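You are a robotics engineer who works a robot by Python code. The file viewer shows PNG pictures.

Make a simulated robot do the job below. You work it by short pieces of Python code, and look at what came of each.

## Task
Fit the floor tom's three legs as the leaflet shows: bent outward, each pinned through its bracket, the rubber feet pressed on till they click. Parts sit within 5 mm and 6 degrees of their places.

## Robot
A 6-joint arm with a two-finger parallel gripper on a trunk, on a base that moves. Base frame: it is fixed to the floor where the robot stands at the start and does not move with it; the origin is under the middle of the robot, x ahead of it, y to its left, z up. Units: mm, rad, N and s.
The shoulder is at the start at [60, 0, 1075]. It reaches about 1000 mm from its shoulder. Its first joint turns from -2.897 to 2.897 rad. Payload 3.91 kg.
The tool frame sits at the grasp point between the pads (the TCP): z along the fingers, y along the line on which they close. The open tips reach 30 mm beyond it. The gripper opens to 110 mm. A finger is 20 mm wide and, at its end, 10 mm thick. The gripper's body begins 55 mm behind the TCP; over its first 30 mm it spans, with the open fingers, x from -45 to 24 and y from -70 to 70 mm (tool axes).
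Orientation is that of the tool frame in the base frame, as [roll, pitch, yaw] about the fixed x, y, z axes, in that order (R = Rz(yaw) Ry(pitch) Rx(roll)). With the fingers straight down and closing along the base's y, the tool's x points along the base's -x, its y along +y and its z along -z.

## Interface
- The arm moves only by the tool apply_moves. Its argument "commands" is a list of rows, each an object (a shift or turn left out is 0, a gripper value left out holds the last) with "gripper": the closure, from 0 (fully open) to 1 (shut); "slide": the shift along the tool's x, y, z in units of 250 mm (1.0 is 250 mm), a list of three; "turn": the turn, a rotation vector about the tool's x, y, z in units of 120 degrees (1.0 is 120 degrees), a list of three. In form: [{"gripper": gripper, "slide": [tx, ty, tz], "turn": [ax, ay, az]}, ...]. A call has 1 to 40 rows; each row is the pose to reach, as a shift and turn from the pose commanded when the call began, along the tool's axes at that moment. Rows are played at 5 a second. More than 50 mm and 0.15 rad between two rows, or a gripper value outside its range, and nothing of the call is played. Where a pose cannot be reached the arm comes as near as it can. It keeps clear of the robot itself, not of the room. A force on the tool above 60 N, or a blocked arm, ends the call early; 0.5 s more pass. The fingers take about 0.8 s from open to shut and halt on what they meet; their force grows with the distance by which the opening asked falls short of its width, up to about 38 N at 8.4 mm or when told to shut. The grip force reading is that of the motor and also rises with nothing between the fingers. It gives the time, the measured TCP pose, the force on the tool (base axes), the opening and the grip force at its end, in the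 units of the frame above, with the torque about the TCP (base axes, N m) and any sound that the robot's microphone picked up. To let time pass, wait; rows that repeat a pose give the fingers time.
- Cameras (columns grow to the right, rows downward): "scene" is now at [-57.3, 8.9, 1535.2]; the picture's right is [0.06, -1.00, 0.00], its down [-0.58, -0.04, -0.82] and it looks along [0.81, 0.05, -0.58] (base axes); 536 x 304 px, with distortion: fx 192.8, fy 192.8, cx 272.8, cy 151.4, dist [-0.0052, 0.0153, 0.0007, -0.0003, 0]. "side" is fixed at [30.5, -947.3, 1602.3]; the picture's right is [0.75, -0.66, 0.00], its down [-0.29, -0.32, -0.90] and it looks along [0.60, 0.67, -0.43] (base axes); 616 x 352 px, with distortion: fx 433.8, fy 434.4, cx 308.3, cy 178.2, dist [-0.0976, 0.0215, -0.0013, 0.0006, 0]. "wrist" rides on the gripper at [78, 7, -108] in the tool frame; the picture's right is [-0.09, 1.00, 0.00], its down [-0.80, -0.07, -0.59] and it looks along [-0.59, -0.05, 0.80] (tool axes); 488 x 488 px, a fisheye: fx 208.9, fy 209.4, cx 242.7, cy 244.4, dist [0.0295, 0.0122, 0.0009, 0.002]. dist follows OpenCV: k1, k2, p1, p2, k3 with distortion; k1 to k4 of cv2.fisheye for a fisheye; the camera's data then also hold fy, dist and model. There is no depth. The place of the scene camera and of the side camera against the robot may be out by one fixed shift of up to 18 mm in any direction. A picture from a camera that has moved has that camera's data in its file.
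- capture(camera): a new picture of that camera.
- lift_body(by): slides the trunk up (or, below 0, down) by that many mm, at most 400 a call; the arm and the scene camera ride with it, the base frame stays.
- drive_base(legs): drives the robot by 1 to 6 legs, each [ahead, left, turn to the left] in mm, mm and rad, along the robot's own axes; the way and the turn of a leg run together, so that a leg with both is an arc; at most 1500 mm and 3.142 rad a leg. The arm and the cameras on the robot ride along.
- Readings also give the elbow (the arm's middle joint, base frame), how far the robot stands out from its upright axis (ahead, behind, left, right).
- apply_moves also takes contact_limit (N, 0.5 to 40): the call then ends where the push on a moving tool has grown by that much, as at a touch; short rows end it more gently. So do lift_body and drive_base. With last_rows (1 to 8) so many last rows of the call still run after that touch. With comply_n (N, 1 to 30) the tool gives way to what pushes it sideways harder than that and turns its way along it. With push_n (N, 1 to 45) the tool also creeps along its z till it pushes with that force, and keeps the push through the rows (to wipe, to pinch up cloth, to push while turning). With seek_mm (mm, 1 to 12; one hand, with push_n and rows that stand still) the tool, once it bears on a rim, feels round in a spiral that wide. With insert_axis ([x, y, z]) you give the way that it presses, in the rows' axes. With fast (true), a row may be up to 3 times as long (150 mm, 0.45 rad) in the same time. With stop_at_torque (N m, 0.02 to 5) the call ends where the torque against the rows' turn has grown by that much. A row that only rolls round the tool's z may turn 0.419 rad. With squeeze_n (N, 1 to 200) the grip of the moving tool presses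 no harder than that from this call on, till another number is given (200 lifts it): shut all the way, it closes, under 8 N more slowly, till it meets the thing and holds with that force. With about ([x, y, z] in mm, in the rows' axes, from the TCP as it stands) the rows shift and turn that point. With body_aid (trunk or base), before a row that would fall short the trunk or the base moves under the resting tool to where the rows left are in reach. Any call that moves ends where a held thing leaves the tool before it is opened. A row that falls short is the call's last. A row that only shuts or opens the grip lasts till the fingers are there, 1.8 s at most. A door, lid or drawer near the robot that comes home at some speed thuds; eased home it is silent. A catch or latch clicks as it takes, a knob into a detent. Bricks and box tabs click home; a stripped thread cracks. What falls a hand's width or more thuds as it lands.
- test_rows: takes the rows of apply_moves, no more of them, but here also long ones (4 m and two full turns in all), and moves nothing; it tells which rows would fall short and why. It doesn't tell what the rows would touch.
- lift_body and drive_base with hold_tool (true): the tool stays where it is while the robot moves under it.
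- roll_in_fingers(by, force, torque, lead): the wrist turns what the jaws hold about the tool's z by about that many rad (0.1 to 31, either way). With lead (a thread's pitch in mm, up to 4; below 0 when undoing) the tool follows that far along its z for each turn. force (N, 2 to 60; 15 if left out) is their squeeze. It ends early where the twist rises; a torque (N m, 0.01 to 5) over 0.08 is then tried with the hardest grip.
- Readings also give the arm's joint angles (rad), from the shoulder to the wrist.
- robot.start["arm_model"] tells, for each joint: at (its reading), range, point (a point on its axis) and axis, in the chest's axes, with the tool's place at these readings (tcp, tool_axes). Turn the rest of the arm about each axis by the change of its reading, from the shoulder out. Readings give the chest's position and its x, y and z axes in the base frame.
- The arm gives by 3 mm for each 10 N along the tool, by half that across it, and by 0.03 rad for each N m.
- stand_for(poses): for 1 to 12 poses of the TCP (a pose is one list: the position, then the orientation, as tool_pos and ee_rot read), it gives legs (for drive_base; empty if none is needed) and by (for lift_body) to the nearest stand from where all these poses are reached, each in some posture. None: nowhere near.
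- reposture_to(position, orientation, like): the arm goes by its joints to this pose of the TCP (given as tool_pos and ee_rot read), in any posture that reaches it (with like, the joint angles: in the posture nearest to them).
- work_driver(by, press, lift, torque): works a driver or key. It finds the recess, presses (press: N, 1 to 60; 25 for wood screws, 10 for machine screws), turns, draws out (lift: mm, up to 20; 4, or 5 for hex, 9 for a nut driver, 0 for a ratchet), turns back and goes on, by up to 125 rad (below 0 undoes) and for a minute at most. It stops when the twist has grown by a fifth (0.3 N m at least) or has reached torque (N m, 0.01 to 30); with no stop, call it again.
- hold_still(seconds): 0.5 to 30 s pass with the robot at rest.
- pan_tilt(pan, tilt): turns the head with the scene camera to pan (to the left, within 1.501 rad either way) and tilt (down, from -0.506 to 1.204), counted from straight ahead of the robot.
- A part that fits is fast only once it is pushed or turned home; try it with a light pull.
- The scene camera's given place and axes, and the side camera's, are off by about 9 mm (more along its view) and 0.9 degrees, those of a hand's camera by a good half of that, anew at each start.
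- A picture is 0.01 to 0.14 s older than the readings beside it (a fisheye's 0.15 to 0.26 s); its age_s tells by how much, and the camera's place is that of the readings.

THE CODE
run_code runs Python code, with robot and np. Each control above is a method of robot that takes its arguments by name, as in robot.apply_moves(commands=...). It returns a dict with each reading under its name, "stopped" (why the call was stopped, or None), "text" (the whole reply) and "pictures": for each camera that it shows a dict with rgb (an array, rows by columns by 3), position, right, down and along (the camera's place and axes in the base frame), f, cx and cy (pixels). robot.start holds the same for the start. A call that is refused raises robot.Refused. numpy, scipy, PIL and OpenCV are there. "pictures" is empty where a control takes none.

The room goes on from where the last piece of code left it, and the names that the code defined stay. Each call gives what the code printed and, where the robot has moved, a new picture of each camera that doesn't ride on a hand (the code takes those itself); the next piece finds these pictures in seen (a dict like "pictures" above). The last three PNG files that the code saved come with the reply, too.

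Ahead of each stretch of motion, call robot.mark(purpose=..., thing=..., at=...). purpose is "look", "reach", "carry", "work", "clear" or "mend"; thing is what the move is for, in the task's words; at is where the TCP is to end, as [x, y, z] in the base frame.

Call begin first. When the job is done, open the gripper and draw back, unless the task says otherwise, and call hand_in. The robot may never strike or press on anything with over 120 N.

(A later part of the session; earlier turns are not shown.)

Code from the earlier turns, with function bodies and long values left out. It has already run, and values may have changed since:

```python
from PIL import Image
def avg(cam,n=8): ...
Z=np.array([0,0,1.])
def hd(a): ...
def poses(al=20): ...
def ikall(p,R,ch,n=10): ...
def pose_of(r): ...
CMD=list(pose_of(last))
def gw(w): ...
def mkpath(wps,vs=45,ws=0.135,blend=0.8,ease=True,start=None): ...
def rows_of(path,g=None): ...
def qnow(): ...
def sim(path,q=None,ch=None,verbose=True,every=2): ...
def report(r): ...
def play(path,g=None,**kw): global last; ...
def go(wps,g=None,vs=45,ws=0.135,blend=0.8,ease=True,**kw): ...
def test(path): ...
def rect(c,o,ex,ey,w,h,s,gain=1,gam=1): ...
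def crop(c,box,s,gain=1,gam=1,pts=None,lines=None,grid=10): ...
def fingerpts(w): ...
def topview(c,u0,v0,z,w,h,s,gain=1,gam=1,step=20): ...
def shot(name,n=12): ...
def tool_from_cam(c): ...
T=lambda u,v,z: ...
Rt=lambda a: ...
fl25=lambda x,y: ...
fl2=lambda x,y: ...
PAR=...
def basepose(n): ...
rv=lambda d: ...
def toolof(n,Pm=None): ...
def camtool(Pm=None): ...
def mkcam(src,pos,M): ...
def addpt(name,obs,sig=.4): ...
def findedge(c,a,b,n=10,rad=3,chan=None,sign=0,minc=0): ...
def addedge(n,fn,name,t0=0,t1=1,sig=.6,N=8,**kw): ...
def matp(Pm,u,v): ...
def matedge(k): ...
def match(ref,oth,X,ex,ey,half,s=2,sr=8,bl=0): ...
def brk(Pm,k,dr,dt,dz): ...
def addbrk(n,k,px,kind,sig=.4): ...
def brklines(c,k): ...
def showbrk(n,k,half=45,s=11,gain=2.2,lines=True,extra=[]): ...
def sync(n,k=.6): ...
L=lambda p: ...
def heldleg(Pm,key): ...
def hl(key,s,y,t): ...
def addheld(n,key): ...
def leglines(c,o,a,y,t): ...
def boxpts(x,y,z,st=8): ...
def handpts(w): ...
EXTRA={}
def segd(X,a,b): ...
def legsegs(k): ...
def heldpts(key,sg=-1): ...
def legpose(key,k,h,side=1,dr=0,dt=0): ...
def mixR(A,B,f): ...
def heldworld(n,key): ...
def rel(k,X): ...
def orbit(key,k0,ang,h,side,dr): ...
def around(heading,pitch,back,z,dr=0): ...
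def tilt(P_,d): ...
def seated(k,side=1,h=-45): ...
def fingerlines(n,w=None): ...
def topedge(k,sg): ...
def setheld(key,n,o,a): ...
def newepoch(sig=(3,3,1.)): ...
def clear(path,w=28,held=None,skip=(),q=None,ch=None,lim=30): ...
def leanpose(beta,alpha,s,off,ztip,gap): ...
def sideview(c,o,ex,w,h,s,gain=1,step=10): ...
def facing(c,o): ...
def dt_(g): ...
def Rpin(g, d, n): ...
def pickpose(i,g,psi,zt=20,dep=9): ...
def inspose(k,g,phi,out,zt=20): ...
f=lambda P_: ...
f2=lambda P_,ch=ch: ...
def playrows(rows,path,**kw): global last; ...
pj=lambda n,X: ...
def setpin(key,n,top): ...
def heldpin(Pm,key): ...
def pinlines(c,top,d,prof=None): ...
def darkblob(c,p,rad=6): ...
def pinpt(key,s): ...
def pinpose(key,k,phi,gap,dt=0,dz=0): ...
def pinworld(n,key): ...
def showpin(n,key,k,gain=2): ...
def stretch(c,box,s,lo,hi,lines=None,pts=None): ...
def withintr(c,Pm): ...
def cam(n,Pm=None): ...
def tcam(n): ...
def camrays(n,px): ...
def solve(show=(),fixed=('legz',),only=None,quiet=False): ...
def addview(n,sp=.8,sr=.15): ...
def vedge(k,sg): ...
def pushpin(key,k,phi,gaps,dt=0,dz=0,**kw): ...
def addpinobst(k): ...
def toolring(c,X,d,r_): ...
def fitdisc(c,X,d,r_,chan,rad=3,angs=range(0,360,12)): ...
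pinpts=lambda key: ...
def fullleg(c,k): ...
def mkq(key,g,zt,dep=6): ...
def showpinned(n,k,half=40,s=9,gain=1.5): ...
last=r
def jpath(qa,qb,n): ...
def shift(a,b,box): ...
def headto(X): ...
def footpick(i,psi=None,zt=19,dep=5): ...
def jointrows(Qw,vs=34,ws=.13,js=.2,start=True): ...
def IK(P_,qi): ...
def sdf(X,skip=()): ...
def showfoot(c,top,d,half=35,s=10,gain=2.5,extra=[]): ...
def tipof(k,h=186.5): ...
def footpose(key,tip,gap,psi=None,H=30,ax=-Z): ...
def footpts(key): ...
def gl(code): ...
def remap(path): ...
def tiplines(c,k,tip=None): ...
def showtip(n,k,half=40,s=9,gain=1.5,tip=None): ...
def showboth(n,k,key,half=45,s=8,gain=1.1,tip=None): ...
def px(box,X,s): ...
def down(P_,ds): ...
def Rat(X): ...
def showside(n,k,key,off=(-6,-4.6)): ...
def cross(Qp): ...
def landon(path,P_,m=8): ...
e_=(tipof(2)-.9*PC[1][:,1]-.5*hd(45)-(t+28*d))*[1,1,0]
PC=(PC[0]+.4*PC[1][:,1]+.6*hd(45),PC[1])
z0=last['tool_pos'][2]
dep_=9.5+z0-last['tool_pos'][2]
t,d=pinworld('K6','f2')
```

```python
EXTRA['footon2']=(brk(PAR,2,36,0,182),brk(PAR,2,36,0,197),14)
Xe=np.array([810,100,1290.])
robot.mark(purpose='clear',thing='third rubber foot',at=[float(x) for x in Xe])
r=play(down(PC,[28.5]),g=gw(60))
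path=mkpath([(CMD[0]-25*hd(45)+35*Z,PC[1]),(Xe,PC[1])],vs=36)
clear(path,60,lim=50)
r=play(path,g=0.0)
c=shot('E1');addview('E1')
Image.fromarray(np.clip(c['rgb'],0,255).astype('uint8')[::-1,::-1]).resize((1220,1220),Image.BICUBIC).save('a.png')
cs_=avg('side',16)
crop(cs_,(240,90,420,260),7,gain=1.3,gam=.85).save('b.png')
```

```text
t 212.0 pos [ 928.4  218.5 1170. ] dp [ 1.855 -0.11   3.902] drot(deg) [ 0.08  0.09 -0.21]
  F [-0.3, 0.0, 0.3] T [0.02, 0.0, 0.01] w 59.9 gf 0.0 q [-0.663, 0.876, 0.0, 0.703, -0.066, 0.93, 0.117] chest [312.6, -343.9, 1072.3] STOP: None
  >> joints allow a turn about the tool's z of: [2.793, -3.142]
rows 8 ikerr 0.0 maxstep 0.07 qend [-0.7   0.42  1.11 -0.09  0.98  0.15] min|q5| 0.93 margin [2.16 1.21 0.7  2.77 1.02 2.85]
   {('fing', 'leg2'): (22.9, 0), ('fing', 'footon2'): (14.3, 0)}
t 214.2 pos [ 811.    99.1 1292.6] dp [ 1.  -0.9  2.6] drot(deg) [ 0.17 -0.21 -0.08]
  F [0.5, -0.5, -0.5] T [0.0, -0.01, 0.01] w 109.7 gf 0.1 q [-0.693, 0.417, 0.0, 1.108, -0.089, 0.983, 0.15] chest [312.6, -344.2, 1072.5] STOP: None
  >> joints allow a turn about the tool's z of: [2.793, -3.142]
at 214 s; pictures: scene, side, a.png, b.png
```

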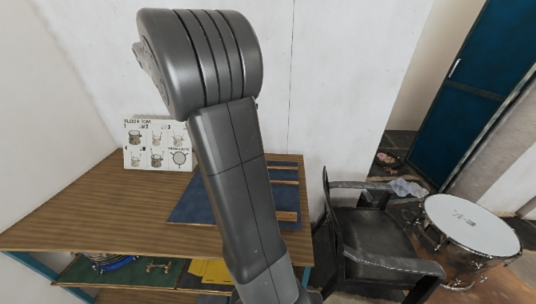

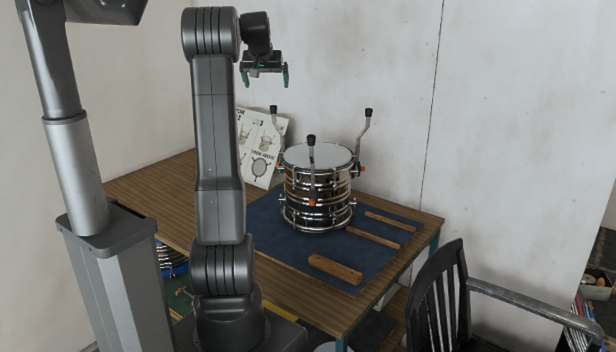

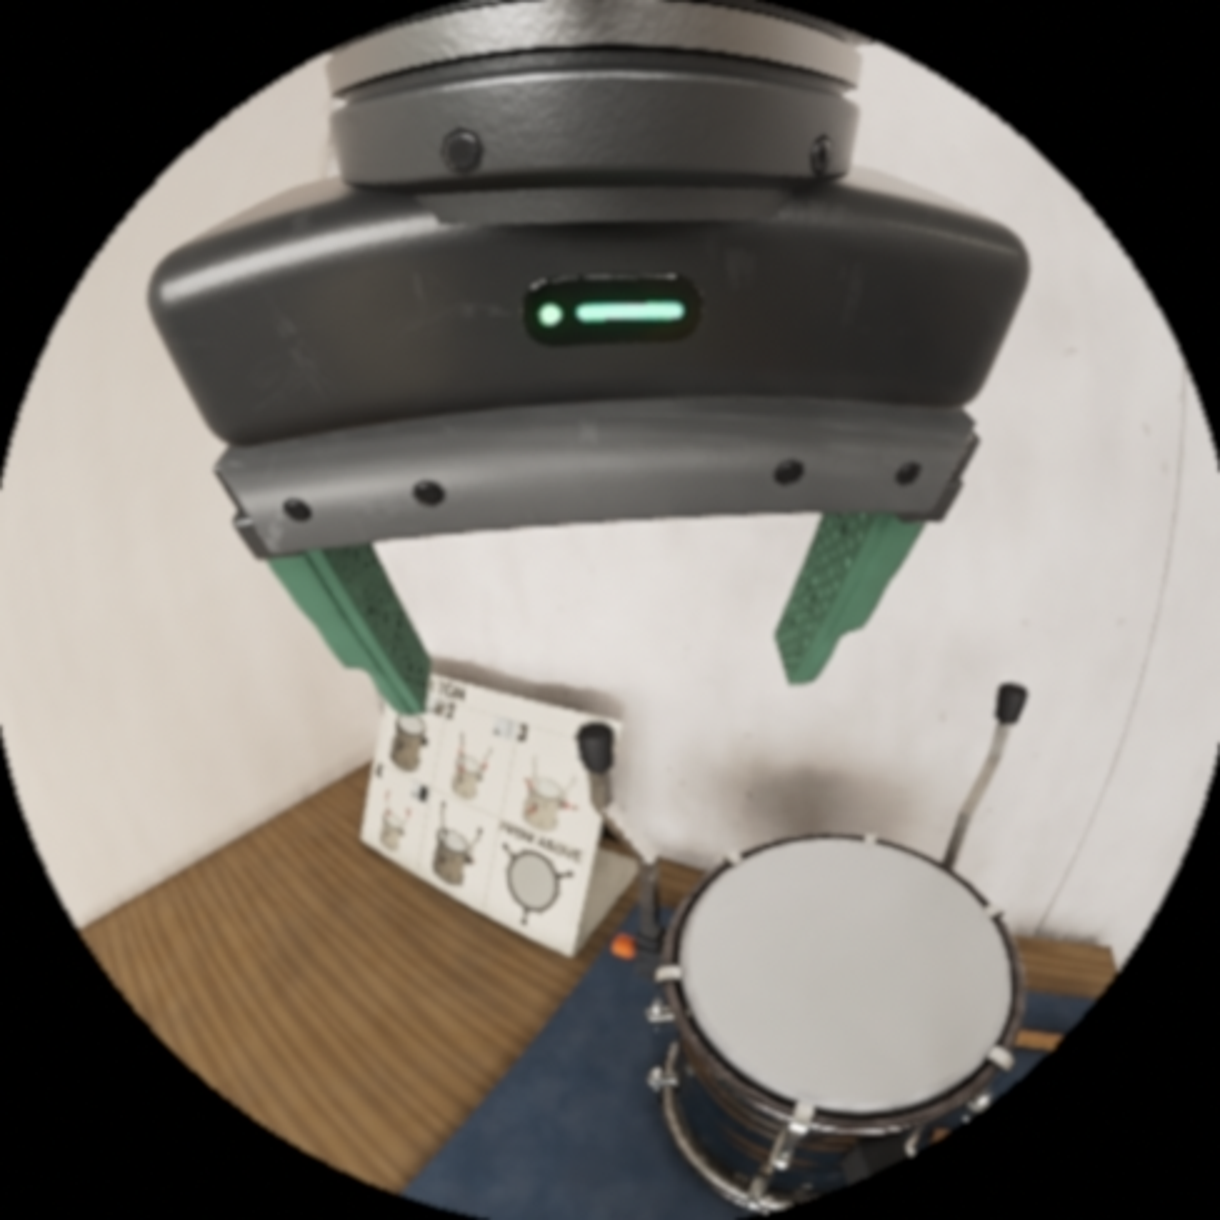

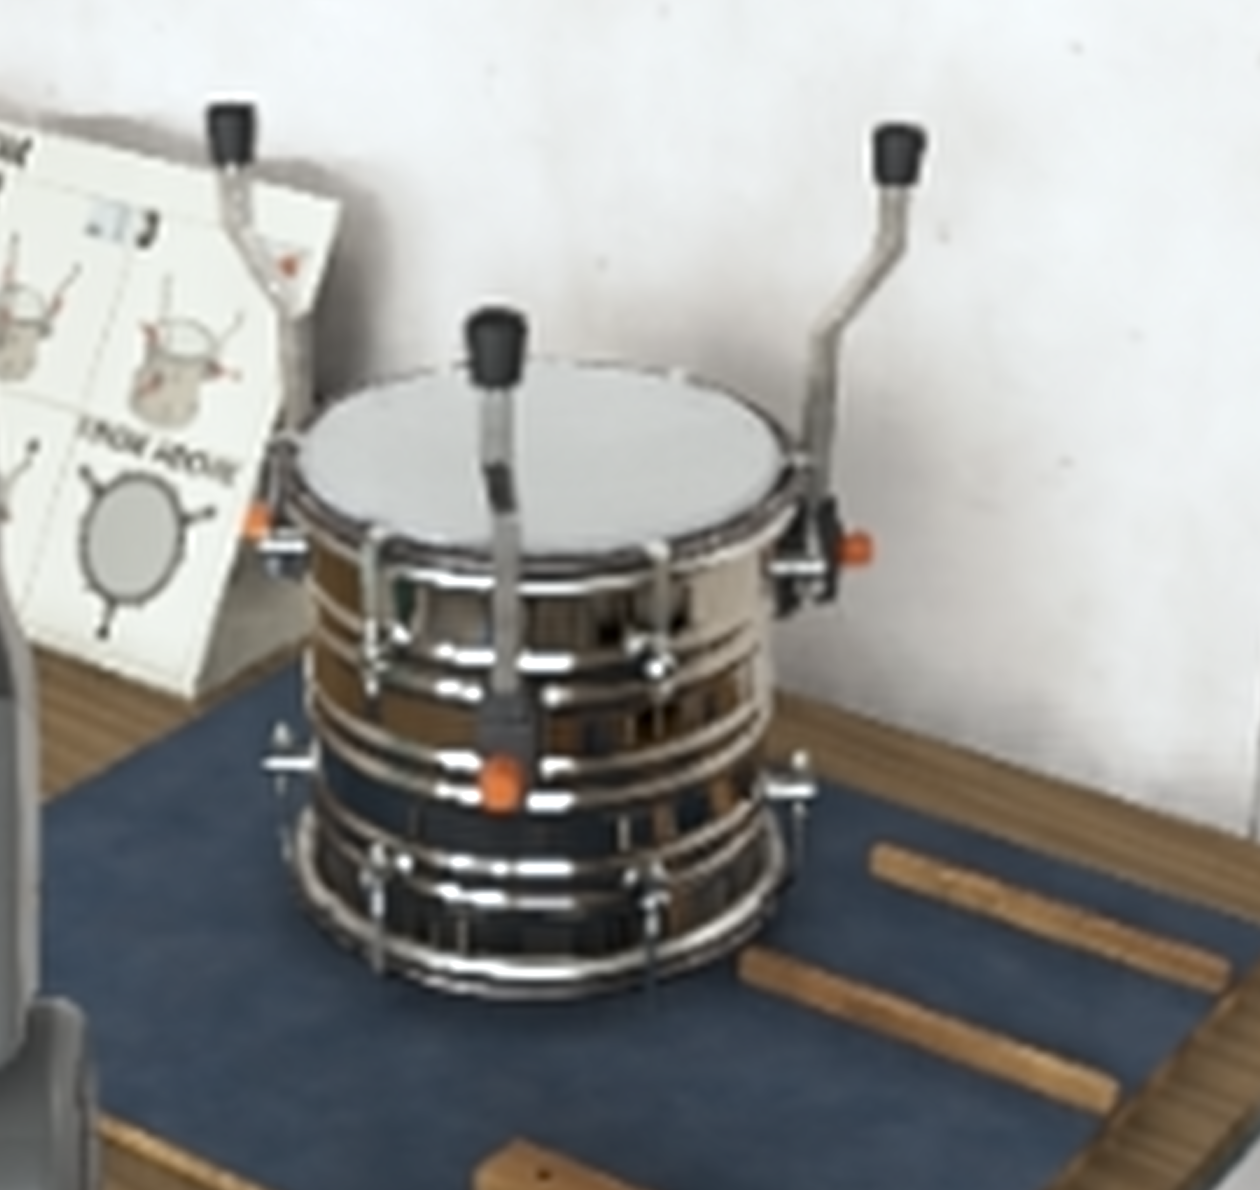

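```python
showpinned('I1',0,half=35,s=10,gain=2).save('a.png')
showpinned('I5',1,half=25,s=14,gain=2).save('b.png')
Image.fromarray(np.vstack([np.array(showpinned(n,2,half=25,s=11,gain=2)) for n in('K6','E1')])).save('c.png')
```

```text
at 214 s; pictures: a.png, b.png, c.png
```

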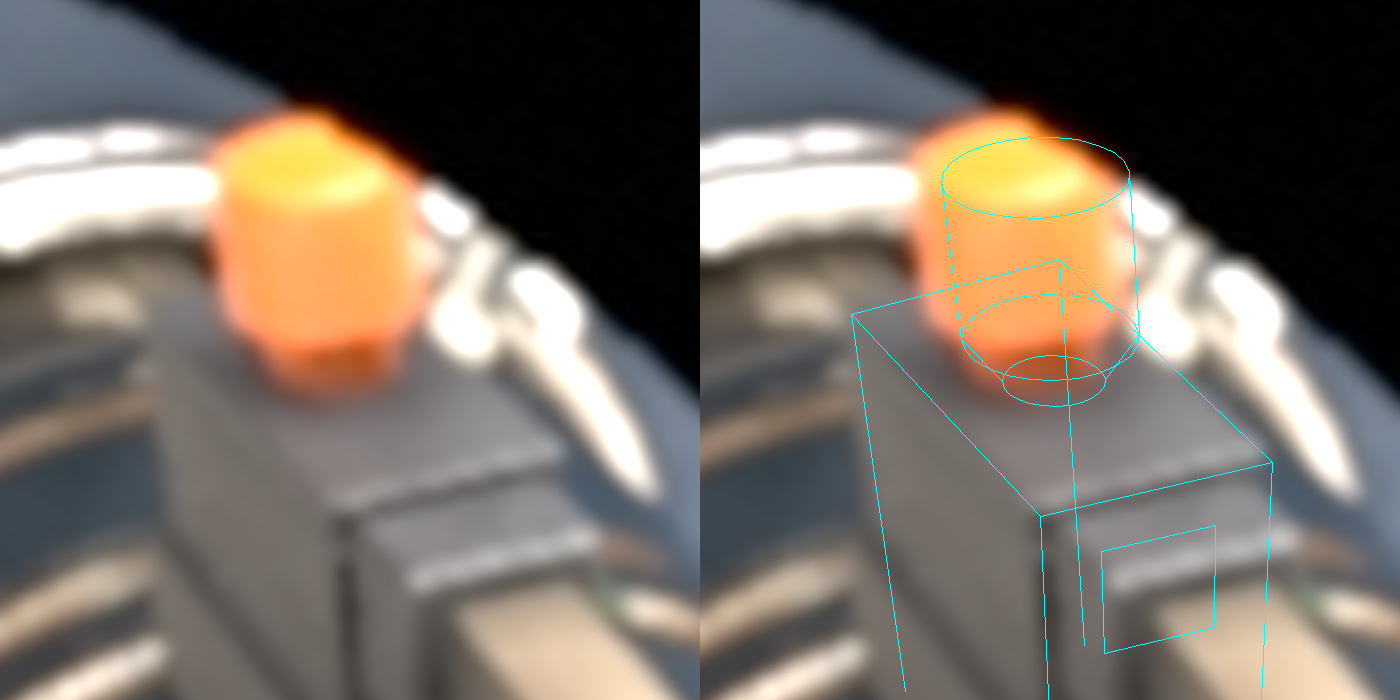

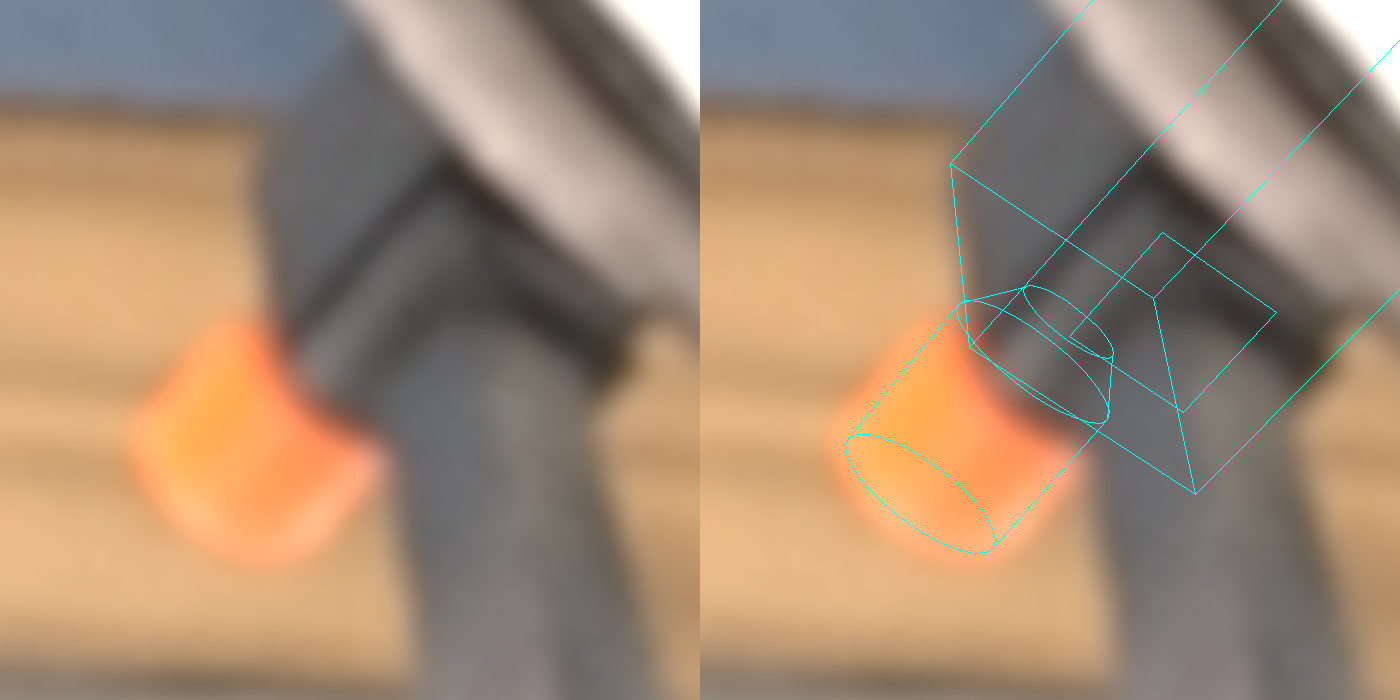

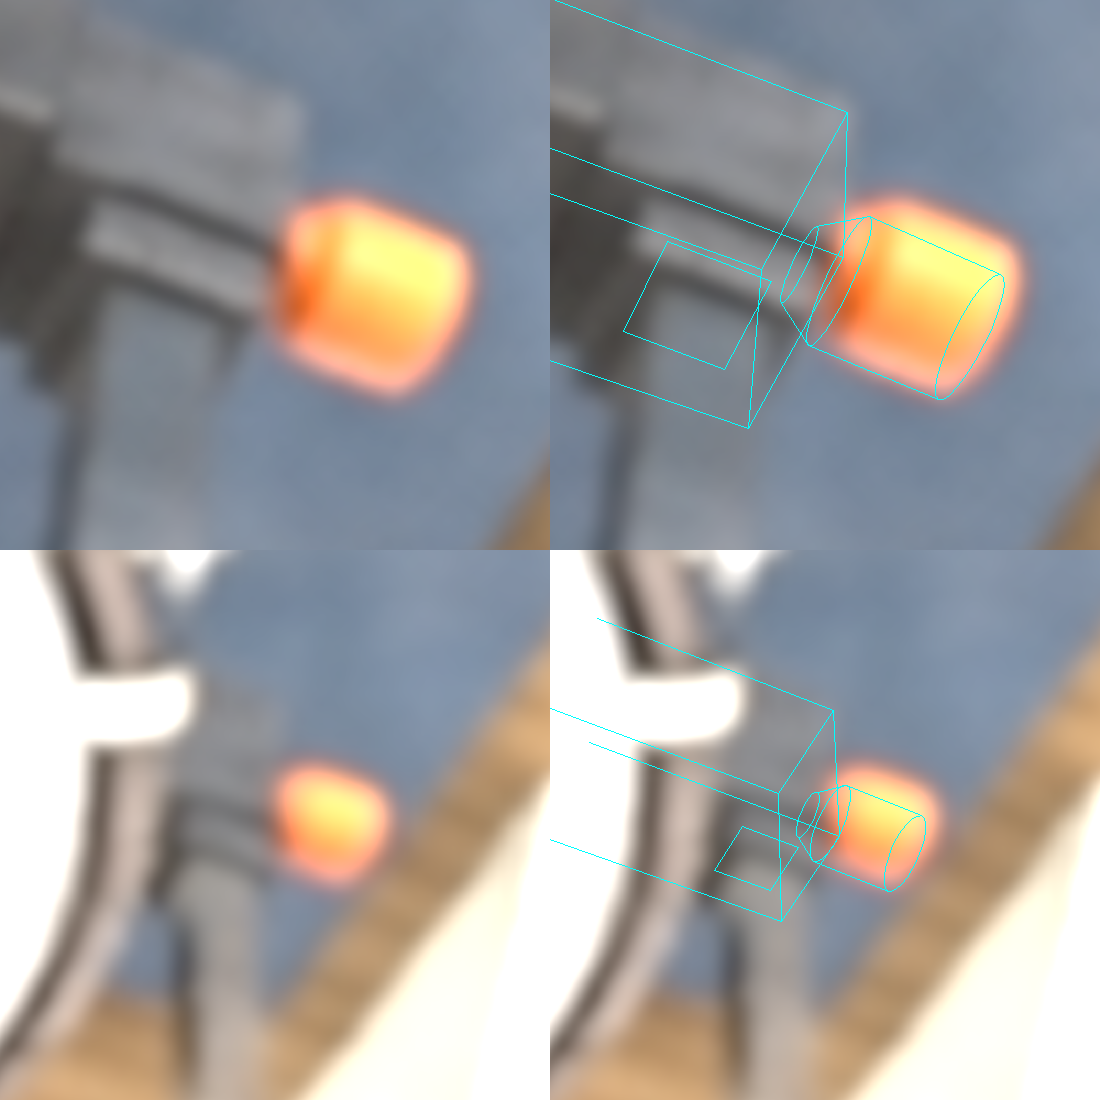

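Request:
hand_in()

```text
Handed in.
```

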